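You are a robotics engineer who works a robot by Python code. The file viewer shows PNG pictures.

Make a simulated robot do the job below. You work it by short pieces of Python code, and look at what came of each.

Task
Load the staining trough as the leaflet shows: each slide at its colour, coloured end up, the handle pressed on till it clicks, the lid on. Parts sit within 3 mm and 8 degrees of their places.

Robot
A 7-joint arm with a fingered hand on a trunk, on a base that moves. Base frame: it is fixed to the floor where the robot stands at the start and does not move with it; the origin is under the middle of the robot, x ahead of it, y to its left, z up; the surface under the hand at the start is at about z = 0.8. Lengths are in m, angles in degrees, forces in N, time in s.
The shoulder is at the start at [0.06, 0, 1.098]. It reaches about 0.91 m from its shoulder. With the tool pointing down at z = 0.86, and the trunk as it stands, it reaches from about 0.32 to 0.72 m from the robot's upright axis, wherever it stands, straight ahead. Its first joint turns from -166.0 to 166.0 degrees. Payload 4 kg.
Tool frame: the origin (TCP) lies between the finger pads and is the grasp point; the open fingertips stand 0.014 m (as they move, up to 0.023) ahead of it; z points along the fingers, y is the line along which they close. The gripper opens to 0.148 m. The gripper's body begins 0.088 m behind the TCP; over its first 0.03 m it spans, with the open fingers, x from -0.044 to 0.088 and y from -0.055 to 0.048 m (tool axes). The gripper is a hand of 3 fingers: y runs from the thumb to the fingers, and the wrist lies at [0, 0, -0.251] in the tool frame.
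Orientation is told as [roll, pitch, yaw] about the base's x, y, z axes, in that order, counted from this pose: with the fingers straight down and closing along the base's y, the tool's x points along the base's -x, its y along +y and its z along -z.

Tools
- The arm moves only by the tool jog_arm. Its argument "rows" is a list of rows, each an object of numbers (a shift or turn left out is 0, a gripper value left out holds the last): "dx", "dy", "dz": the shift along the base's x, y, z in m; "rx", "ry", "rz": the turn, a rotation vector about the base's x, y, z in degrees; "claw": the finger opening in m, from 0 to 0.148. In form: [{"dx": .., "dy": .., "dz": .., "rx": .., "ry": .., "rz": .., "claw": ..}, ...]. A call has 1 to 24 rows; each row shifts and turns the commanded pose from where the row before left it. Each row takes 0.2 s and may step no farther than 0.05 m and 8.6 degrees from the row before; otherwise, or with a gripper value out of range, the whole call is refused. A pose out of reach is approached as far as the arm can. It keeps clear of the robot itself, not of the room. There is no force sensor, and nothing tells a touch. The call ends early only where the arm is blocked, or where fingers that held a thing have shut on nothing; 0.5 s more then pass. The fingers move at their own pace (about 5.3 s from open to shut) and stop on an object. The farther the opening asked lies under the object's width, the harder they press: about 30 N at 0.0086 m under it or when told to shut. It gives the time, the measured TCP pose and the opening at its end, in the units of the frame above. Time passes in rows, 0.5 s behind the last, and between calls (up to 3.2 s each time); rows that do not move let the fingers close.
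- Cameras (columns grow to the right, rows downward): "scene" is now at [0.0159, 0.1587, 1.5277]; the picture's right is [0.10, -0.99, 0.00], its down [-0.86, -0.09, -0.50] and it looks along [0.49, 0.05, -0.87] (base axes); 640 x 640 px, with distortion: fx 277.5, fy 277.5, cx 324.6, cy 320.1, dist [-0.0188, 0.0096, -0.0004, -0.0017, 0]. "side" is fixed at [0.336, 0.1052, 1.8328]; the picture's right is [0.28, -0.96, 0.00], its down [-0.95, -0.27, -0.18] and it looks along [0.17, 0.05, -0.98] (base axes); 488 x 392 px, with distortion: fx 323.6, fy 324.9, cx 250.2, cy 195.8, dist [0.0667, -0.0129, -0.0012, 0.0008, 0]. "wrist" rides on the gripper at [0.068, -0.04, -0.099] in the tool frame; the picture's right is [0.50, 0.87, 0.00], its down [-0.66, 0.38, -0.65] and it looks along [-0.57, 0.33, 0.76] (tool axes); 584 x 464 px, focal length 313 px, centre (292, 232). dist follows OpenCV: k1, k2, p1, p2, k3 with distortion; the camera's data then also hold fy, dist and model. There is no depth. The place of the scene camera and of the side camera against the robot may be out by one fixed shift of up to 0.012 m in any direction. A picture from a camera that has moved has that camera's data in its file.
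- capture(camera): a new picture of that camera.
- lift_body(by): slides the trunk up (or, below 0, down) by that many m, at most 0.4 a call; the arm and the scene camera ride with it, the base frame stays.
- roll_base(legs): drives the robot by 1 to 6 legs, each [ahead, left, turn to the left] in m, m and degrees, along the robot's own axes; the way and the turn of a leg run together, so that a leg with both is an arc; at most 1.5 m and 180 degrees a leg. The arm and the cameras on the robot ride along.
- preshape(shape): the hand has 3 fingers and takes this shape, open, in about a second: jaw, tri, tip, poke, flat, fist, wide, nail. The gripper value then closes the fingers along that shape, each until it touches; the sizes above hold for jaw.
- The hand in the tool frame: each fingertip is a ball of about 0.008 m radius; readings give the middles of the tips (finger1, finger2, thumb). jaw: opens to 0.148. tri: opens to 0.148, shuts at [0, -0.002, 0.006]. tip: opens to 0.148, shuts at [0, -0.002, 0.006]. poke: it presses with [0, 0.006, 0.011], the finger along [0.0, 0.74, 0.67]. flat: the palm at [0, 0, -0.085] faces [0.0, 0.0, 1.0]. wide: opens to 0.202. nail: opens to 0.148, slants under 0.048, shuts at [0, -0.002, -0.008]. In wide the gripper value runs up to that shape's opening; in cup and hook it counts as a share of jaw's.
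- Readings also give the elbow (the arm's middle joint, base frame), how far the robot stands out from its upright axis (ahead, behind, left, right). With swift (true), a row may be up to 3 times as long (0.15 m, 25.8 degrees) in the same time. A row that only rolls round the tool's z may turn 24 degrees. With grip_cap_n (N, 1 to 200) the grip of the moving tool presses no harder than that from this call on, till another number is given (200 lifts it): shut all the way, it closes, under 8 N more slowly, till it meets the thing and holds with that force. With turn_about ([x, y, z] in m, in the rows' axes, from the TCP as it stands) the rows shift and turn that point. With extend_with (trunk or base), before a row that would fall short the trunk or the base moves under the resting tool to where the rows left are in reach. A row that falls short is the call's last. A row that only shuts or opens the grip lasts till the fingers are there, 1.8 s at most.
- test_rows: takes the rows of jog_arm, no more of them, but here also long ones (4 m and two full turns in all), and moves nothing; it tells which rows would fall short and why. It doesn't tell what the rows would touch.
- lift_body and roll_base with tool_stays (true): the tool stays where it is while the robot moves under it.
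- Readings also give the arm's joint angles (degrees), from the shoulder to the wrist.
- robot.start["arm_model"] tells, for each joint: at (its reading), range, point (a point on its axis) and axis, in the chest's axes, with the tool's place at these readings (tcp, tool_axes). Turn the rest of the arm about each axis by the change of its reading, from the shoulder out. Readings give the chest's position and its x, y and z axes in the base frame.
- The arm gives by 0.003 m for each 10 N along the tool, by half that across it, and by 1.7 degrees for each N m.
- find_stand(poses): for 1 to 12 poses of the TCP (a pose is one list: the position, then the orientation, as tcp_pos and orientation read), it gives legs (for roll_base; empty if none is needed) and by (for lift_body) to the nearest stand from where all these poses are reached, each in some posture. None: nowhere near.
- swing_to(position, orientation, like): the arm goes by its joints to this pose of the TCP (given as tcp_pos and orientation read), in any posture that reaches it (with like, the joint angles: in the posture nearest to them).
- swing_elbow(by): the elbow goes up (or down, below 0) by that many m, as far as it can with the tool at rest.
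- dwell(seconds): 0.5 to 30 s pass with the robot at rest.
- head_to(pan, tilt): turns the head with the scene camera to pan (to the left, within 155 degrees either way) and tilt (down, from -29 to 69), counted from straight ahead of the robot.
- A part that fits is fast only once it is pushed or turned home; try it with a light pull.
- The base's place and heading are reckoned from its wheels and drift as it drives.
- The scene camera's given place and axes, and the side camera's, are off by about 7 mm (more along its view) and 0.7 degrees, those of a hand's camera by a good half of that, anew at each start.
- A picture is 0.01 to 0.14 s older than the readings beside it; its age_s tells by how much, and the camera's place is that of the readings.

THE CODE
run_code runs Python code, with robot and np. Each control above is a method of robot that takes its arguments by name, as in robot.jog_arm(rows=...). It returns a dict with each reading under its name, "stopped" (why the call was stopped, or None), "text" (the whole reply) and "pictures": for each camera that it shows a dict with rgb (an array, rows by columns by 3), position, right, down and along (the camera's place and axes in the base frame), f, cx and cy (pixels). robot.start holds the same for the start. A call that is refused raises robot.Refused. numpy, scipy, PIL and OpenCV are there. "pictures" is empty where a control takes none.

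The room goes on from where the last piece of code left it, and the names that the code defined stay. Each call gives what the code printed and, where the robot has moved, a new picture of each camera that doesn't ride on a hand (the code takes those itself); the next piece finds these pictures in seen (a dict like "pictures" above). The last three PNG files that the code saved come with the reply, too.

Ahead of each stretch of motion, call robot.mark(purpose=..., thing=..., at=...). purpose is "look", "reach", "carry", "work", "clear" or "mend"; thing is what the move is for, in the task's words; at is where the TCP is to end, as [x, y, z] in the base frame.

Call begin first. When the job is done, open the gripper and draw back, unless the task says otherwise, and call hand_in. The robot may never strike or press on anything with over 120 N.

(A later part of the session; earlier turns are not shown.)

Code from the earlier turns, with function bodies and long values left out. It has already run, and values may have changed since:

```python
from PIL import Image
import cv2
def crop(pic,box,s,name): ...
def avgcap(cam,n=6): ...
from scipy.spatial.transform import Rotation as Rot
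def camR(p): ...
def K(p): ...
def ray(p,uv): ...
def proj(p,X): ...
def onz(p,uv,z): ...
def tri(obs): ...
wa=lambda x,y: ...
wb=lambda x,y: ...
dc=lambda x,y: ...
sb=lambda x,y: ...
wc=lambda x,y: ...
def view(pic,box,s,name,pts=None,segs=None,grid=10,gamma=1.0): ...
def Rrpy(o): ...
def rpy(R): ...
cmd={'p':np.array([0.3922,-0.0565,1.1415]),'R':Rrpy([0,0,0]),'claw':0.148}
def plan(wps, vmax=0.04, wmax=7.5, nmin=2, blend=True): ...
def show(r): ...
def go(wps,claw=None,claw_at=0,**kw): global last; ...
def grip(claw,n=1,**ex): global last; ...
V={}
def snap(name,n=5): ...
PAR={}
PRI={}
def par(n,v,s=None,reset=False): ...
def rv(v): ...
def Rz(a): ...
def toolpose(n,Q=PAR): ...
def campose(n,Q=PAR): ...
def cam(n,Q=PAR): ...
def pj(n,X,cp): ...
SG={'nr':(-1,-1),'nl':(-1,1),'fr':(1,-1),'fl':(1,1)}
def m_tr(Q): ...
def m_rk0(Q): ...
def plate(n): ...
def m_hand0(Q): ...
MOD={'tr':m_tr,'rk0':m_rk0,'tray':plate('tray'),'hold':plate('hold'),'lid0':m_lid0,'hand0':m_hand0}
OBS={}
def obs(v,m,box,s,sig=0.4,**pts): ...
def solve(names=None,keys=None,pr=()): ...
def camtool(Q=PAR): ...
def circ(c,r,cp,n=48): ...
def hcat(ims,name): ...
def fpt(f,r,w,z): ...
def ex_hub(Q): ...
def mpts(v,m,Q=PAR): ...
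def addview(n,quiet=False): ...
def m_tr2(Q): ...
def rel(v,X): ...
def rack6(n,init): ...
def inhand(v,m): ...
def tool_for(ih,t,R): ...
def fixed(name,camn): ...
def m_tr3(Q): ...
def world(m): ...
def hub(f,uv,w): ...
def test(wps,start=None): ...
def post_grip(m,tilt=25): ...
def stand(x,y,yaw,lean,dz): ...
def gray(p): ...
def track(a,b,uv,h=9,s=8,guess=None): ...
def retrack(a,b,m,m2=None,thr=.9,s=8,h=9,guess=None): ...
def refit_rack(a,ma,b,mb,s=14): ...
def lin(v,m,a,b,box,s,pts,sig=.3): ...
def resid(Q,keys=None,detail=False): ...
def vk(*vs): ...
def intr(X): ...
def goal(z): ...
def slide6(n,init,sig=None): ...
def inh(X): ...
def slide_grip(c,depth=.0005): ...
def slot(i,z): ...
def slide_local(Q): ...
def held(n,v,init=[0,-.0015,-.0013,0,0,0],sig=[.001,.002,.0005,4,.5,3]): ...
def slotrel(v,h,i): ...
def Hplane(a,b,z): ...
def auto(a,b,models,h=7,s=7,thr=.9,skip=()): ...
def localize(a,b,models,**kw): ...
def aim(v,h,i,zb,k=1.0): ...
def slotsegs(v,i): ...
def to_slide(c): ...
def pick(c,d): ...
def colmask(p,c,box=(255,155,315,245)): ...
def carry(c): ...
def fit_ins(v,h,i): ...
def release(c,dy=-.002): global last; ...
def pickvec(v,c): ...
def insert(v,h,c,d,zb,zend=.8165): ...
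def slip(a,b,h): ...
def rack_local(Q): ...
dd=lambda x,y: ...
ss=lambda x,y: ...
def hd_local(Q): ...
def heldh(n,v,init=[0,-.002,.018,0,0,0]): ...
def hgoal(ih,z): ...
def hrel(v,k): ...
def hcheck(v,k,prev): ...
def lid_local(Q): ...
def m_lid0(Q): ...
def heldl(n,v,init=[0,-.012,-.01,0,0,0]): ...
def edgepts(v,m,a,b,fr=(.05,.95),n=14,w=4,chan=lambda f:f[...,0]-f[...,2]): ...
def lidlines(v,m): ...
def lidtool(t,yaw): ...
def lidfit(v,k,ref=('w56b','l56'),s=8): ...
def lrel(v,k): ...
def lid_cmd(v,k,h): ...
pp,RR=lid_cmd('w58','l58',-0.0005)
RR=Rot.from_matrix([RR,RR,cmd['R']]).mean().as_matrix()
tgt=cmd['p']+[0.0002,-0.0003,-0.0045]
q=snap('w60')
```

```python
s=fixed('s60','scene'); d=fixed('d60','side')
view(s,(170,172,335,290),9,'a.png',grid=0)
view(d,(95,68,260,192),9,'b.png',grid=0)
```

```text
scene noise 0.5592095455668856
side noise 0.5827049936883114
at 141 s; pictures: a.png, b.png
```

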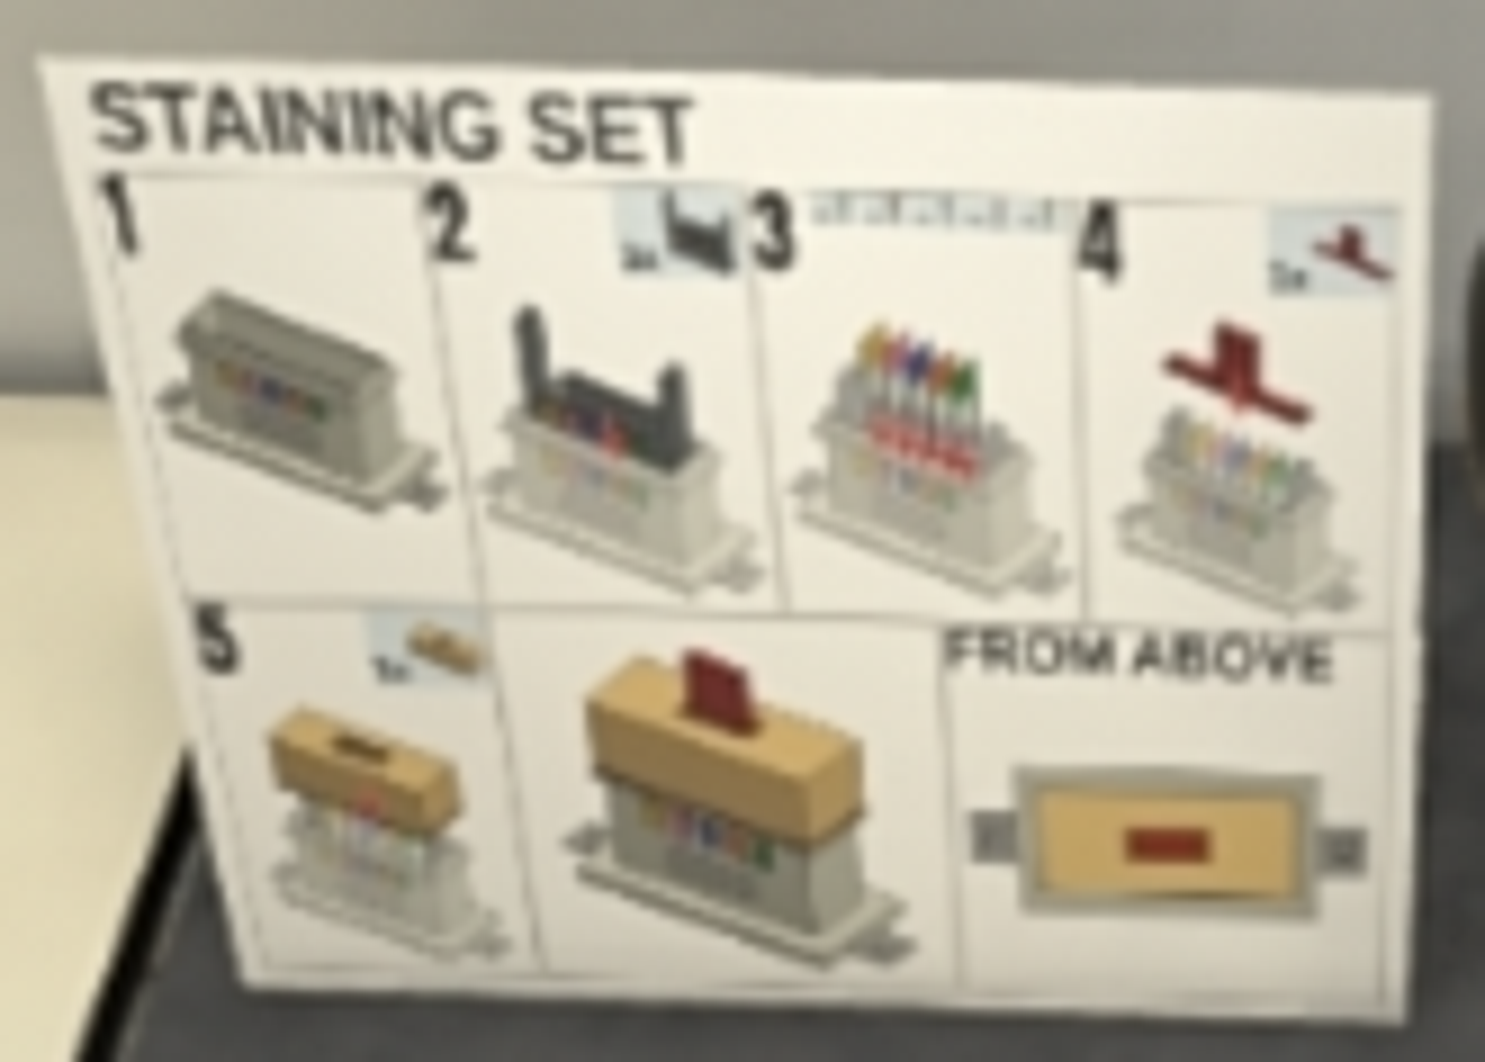

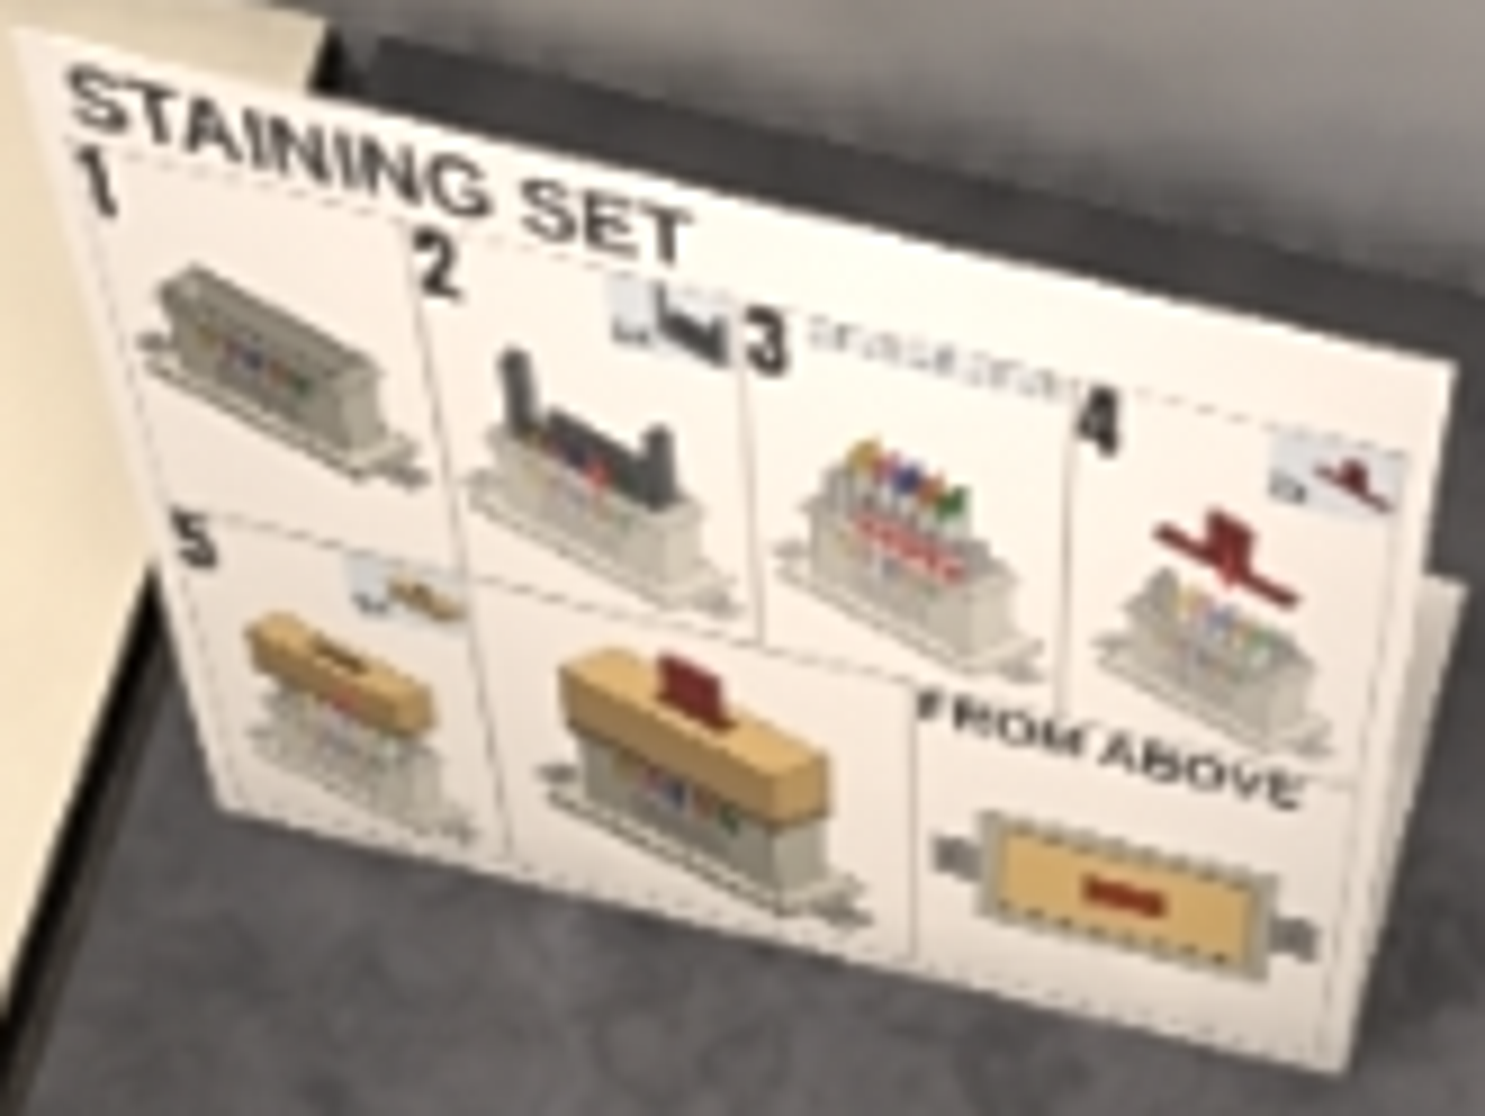

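```python
end=[0.43,0.15,0.99]
test([([0.567,0,0.965],[-2,0,-87.5]),(end,[0,0,-87.5])])
robot.mark(purpose='clear',thing='lid',at=end)
last=robot.jog_arm(rows=[{'dz':0.003},{'claw':0.092}]); cmd['p']=cmd['p']+[0,0,.003]; cmd['claw']=0.092; show(last)
q=snap('w61'); addview('w61')
ft=np.array(last['fingertips']); assert ft[0,1]>.023 and ft[1,1]>.023 and ft[2,1]<-.051, ft
go([([0.566,0.0,0.93],None,0.02),([0.56,0.005,0.972],[-2,0,-87.5],0.03),(end,[0,0,-87.5],0.04)])
q2=snap('w62'); addview('w62')
s=fixed('s62','scene'); d=fixed('d62','side')
view(q2,(0,0,584,464),2,'a.png',grid=50)
hcat([view(s,(345,235,435,310),10,'b.png'),view(d,(262,165,342,230),11,'b.png')],'b.png')
```

```text
every row is in reach
fingertips at the last pose, as now bent (base frame): [[0.443, 0.168, 0.987], [0.445, 0.132, 0.987], [0.385, 0.147, 0.983]]
stopped None t 142.4 tcp [0.567, -0.0014, 0.8879] [-3.1, 0.6, -87.5] cmd [ 0.5675 -0.0002  0.8898] [ -3.04   0.71 -87.54] open 0.0945 tips [[0.0474, 0.027, 0.005], [-0.0466, 0.0278, 0.0053], [-0.0006, -0.055, 0.006]] q [-30.2, 52.0, -47.3, 89.3, 41.7, 61.1, -31.5] chest [0.0011, 0.0, 1.0991]
w61 cam in cmd tool [ 0.0673 -0.0403 -0.0969] first-last 8.7
w61 cam-cmd [-0.9 -1.4 -2.2] read-cmd [-0.5 -1.2 -1.9] [ -3.06   0.64 -87.53]
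stopped None t 144.9 tcp [0.4301, 0.1482, 0.9873] [0.0, 0.2, -87.6] cmd [0.43 0.15 0.99] [  0.    0.  -87.5] open 0.0936 tips [[0.0474, 0.027, 0.005], [-0.0463, 0.0272, 0.0054], [0.0001, -0.0537, 0.0059]] q [-72.3, 27.1, -62.3, 113.8, 29.2, 56.4, -6.7] chest [0.0003, -0.0006, 1.0974]
w62 cam in cmd tool [ 0.067  -0.0394 -0.0961] first-last 3.83
w62 cam-cmd [-0.  -1.2 -3.4] read-cmd [ 0.1 -1.8 -2.7] [  0.     0.13 -87.58]
scene noise 0.5610384371308266
side noise 0.5829777161572921
at 145 s; pictures: scene, side, a.png, b.png
```

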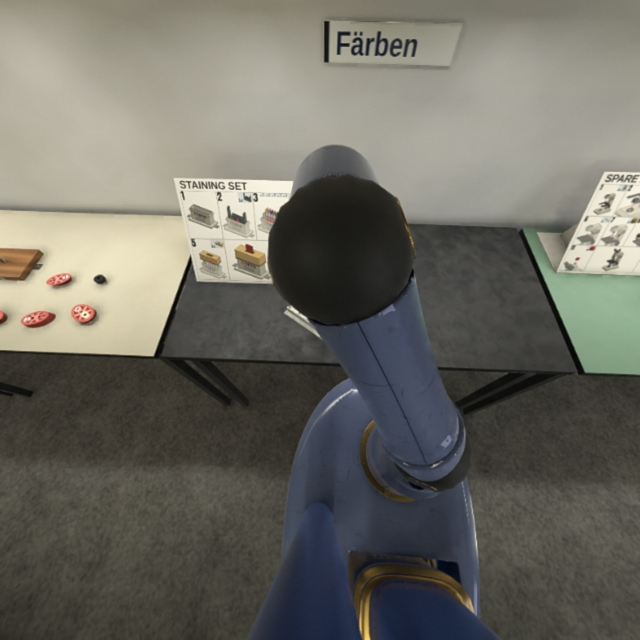

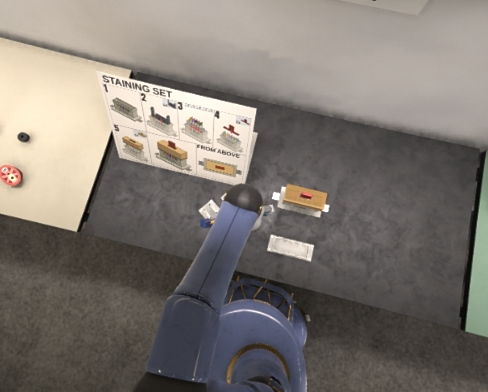

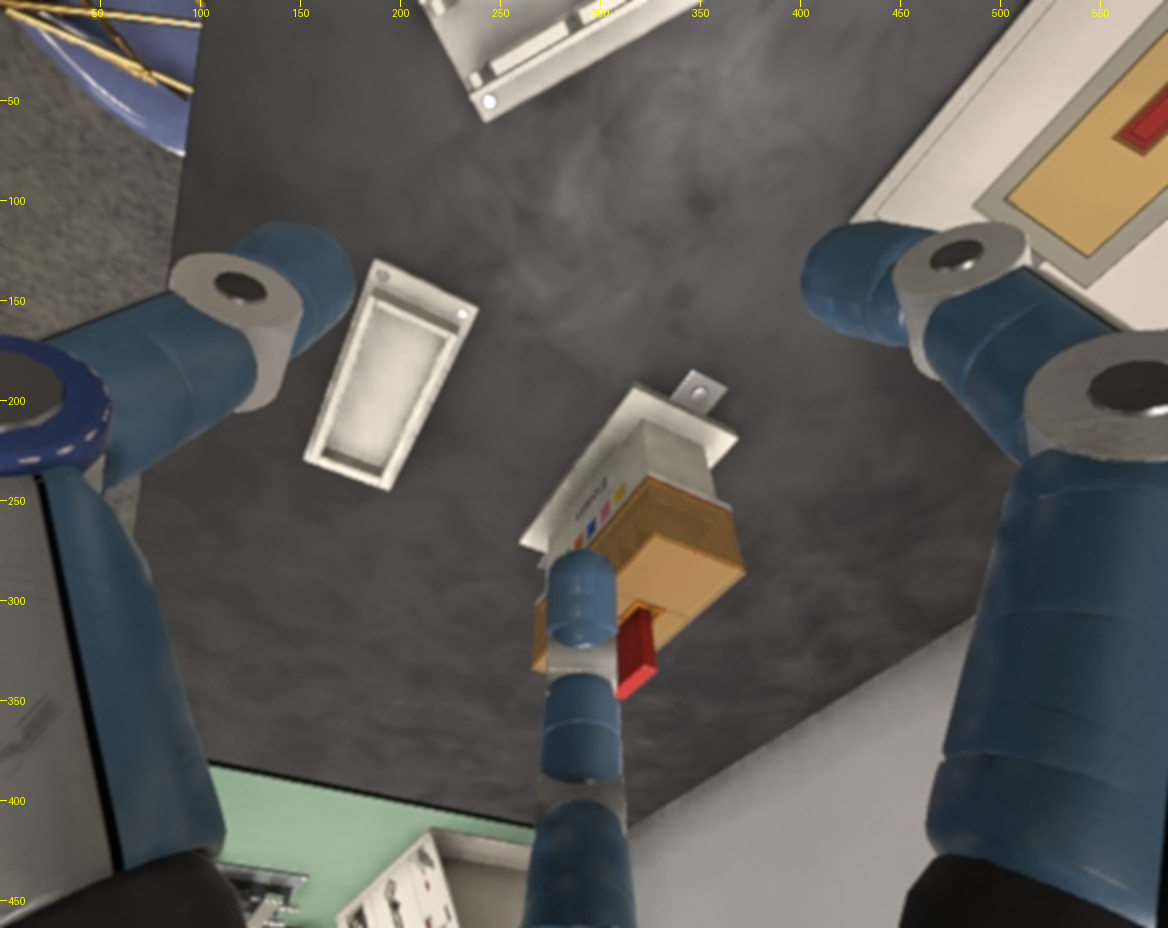

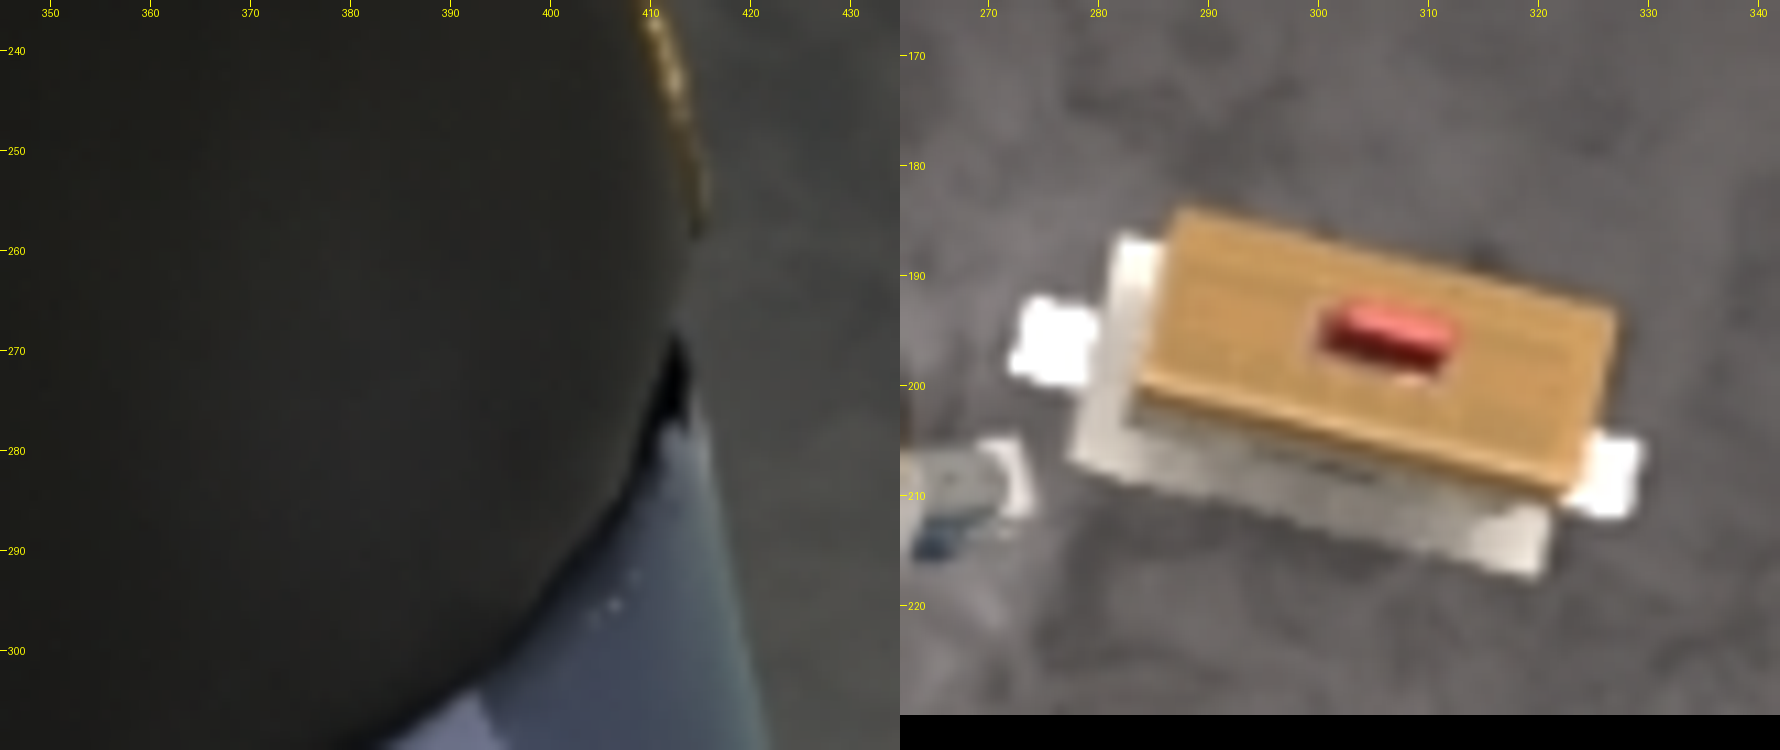

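```python
par('lw',[0,0,0,0,0,0],[.005]*3+[5]*3,reset=True)
def m_lw(Q): t=Q['lw']; return lid_local(Q),np.array([*Q['tr'][:2],Q['tr_led'][2]+Q['lid_d'][2]-Q['lid_d'][3]])+t[:3],rv(t[3:])@Rz(Q['tr'][2])
MOD['lw']=m_lw
heldl('l61','w61',list(PAR['l60'])); localize('w60','w61',['tr','tray']); lidfit('w61','l61',('w60','l60'),s=9); lrel('w61','l61')
M=mpts('w62','lw'); T=mpts('w62','tr'); Hh=mpts('w62','hw')
view(V['w62'],(250,175,385,360),6,'a.png',gamma=.8,pts=[M[k] for k in ['nl','fl','nr','bnl','bfl']]+[T[k] for k in ['bnl','bfl','bnr','sl']]+[Hh['t'+k] for k in SG])
# through the lid's clear top: slide tops
a=V['w61']['fl'][20:200,220:400]; g=a.mean(2).astype(np.float32); hp=a-cv2.GaussianBlur(a.astype(np.float32),(0,0),12)
im1=Image.fromarray(np.clip(128+hp*14,0,255).astype(np.uint8)).resize((900,900),Image.BICUBIC); im1.save('b.png')
```

```text
cost 0.5 12
cost 0.4 12
w61 [-0.0004 -0.0003  0.0001 -0.0022  0.006  -0.0229] [['bfl'], ['fr', 'sfr']]
w61 tr rms 0.03 mean [-0.01  0.04] worst bfl [-0.01  0.04]
w61 tray rms 0.27 mean [-0.06 -0.17] worst fr [-0.16 -0.49]
cost 2.0 18
l61 [ 0.0032 -0.015  -0.0134 -0.5736 -3.2831  0.6803] +- [0.0001 0.     0.0001 0.0886 0.2286 0.061 ]
cost 15.7 47
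['fl', 'nr', 'fr', 'unl', 'ufl', 'gnr']
w61 l61 rms 0.51 mean [-0.25  0.01] worst fl [ 0.57 -0.75]
w61 l61 nr nl -0.22 0.59
w61 l61 fr fl 0.06 0.16
w61 l61 nr fr 0.05 0.11
bottom-ledge [-0.3  0.8  1.6] top-tabtop [  0.1   0.9 -30.6] rot [ 0.1  -0.22  0.13] tool-cmd [-0.7 -0.9 -1. ]
at 145 s; pictures: a.png, b.png
```

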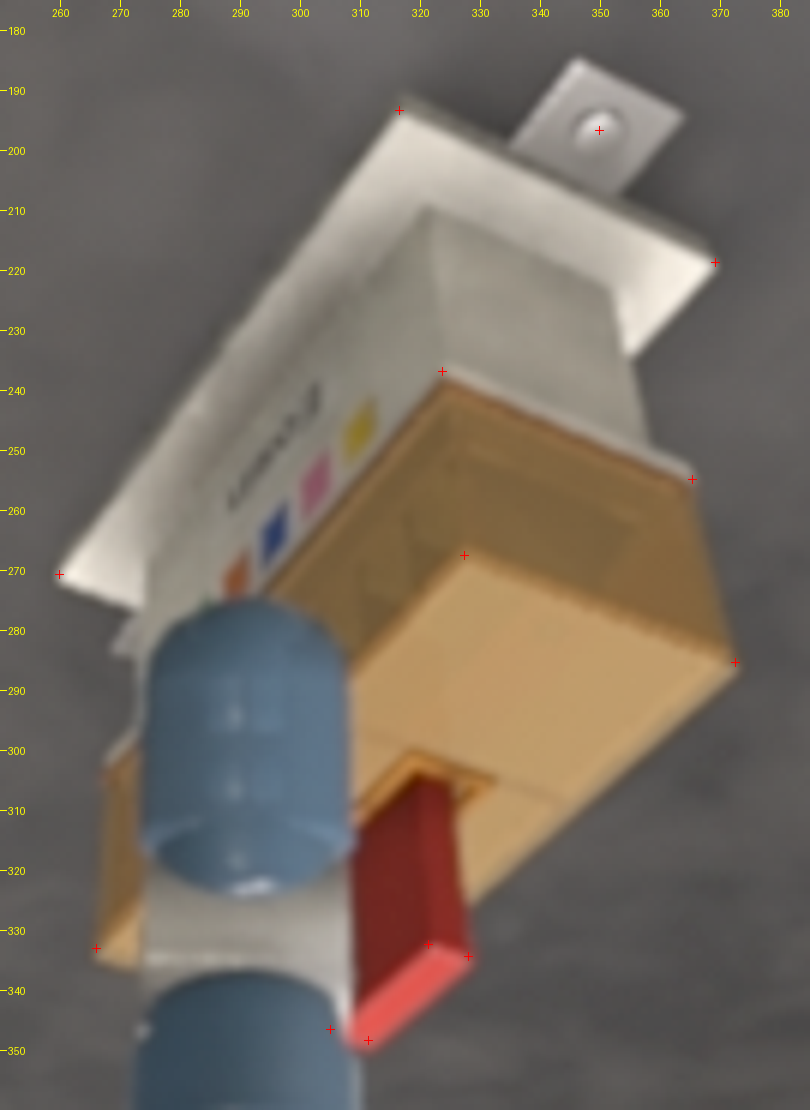

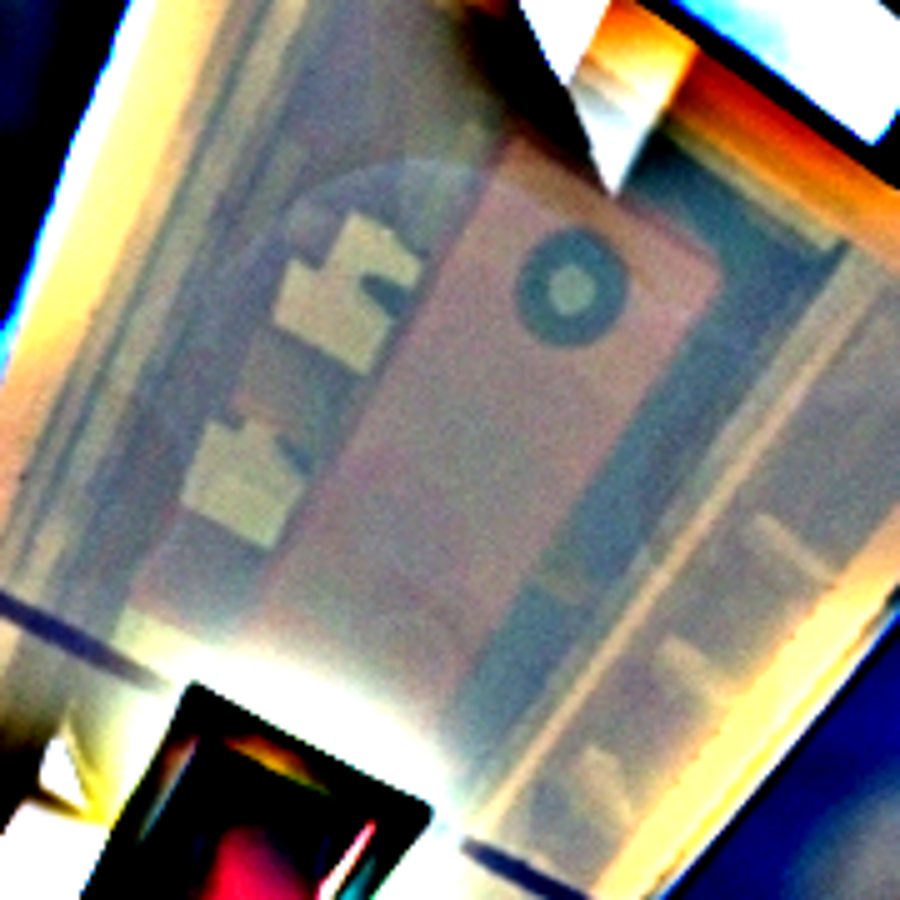

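```python
print(PAR['sl_d'],PAR['tr_col'],PAR['rk_floor'],PAR['rk_teeth'],PAR['rk_h'])
print({k:v.round(4) for k,v in world('tr').items() if k[0]=='c'})
view(V['w53'],(235,40,355,180),8,'a.png',gamma=.75)
```

```text
[0.0133 0.0187 0.076 ] [0.015 0.847] [ 0.0167  0.052  -0.0778] [ 0.0117  0.015  -0.0388] [-0.0802]
{'c0': array([ 0.5331, -0.0306,  0.847 ]), 'c1': array([ 0.5323, -0.0155,  0.847 ]), 'c2': array([ 0.5315, -0.0005,  0.847 ]), 'c3': array([0.5307, 0.0145, 0.847 ]), 'c4': array([0.5299, 0.0295, 0.847 ])}
at 145 s; pictures: a.png
```

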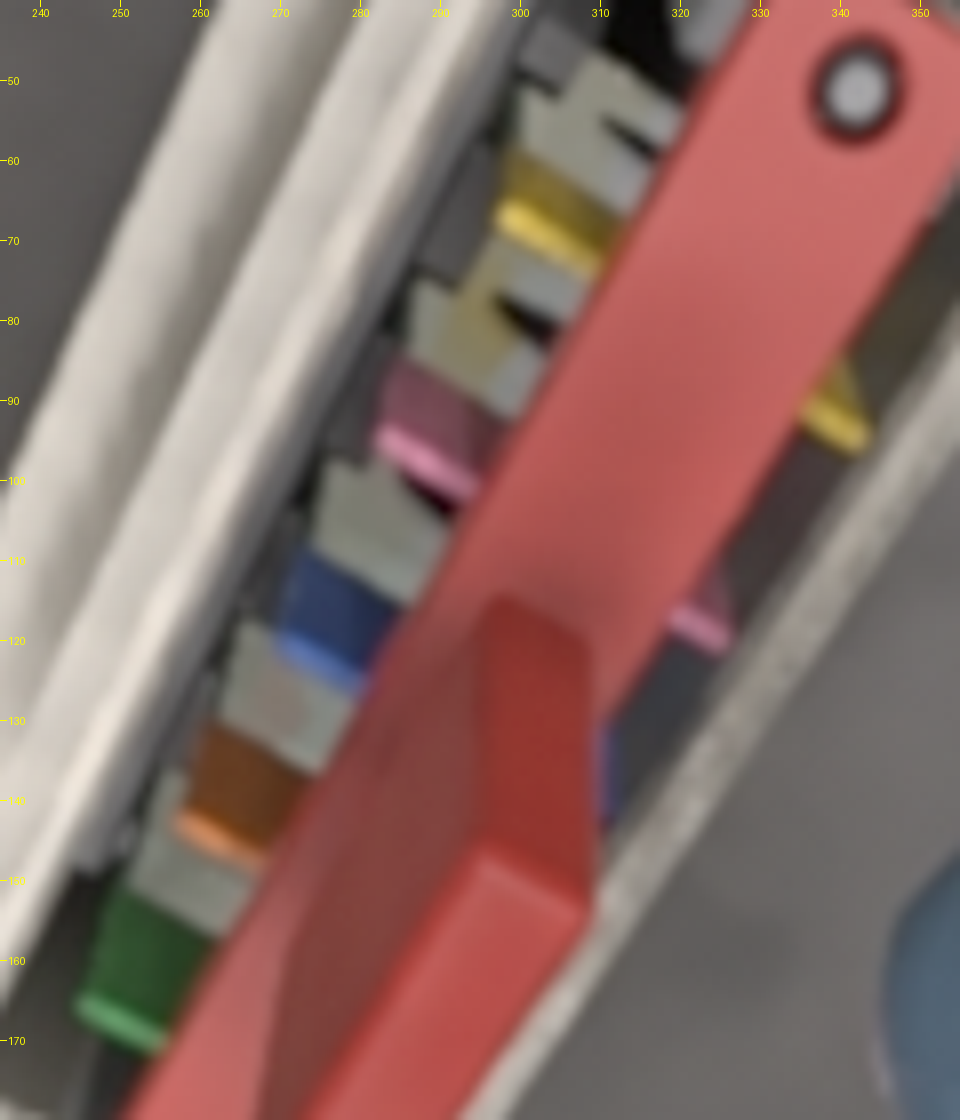

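```python
zt=PAR['rk'][2]+PAR['rk_floor'][2]+PAR['sl_d'][2]; print(zt)
for n,u,y in [('yellow',(497,210),30),('pink',(375,436),15),('blue',(277,644),0),('orange',(176,820),-15),('green',(76,1002),-30)]:
    X=intr(onz(cam('w53'),np.array(u)/8+[235,40],zt))*1e3; print(n,'top edge off its place (mm): across',round(X[0]+13.3,1),'along',round(X[1]-y,1))
```

```text
0.8872861802243269
yellow top edge off its place (mm): across -0.5 along 1.1
pink top edge off its place (mm): across -0.6 along 0.9
blue top edge off its place (mm): across 0.1 along 0.8
orange top edge off its place (mm): across -0.4 along 1.0
green top edge off its place (mm): across -0.7 along -0.8
at 145 s; pictures: none, as the robot has not moved
```

Request:
hand_in()

```text
Handed in.
```

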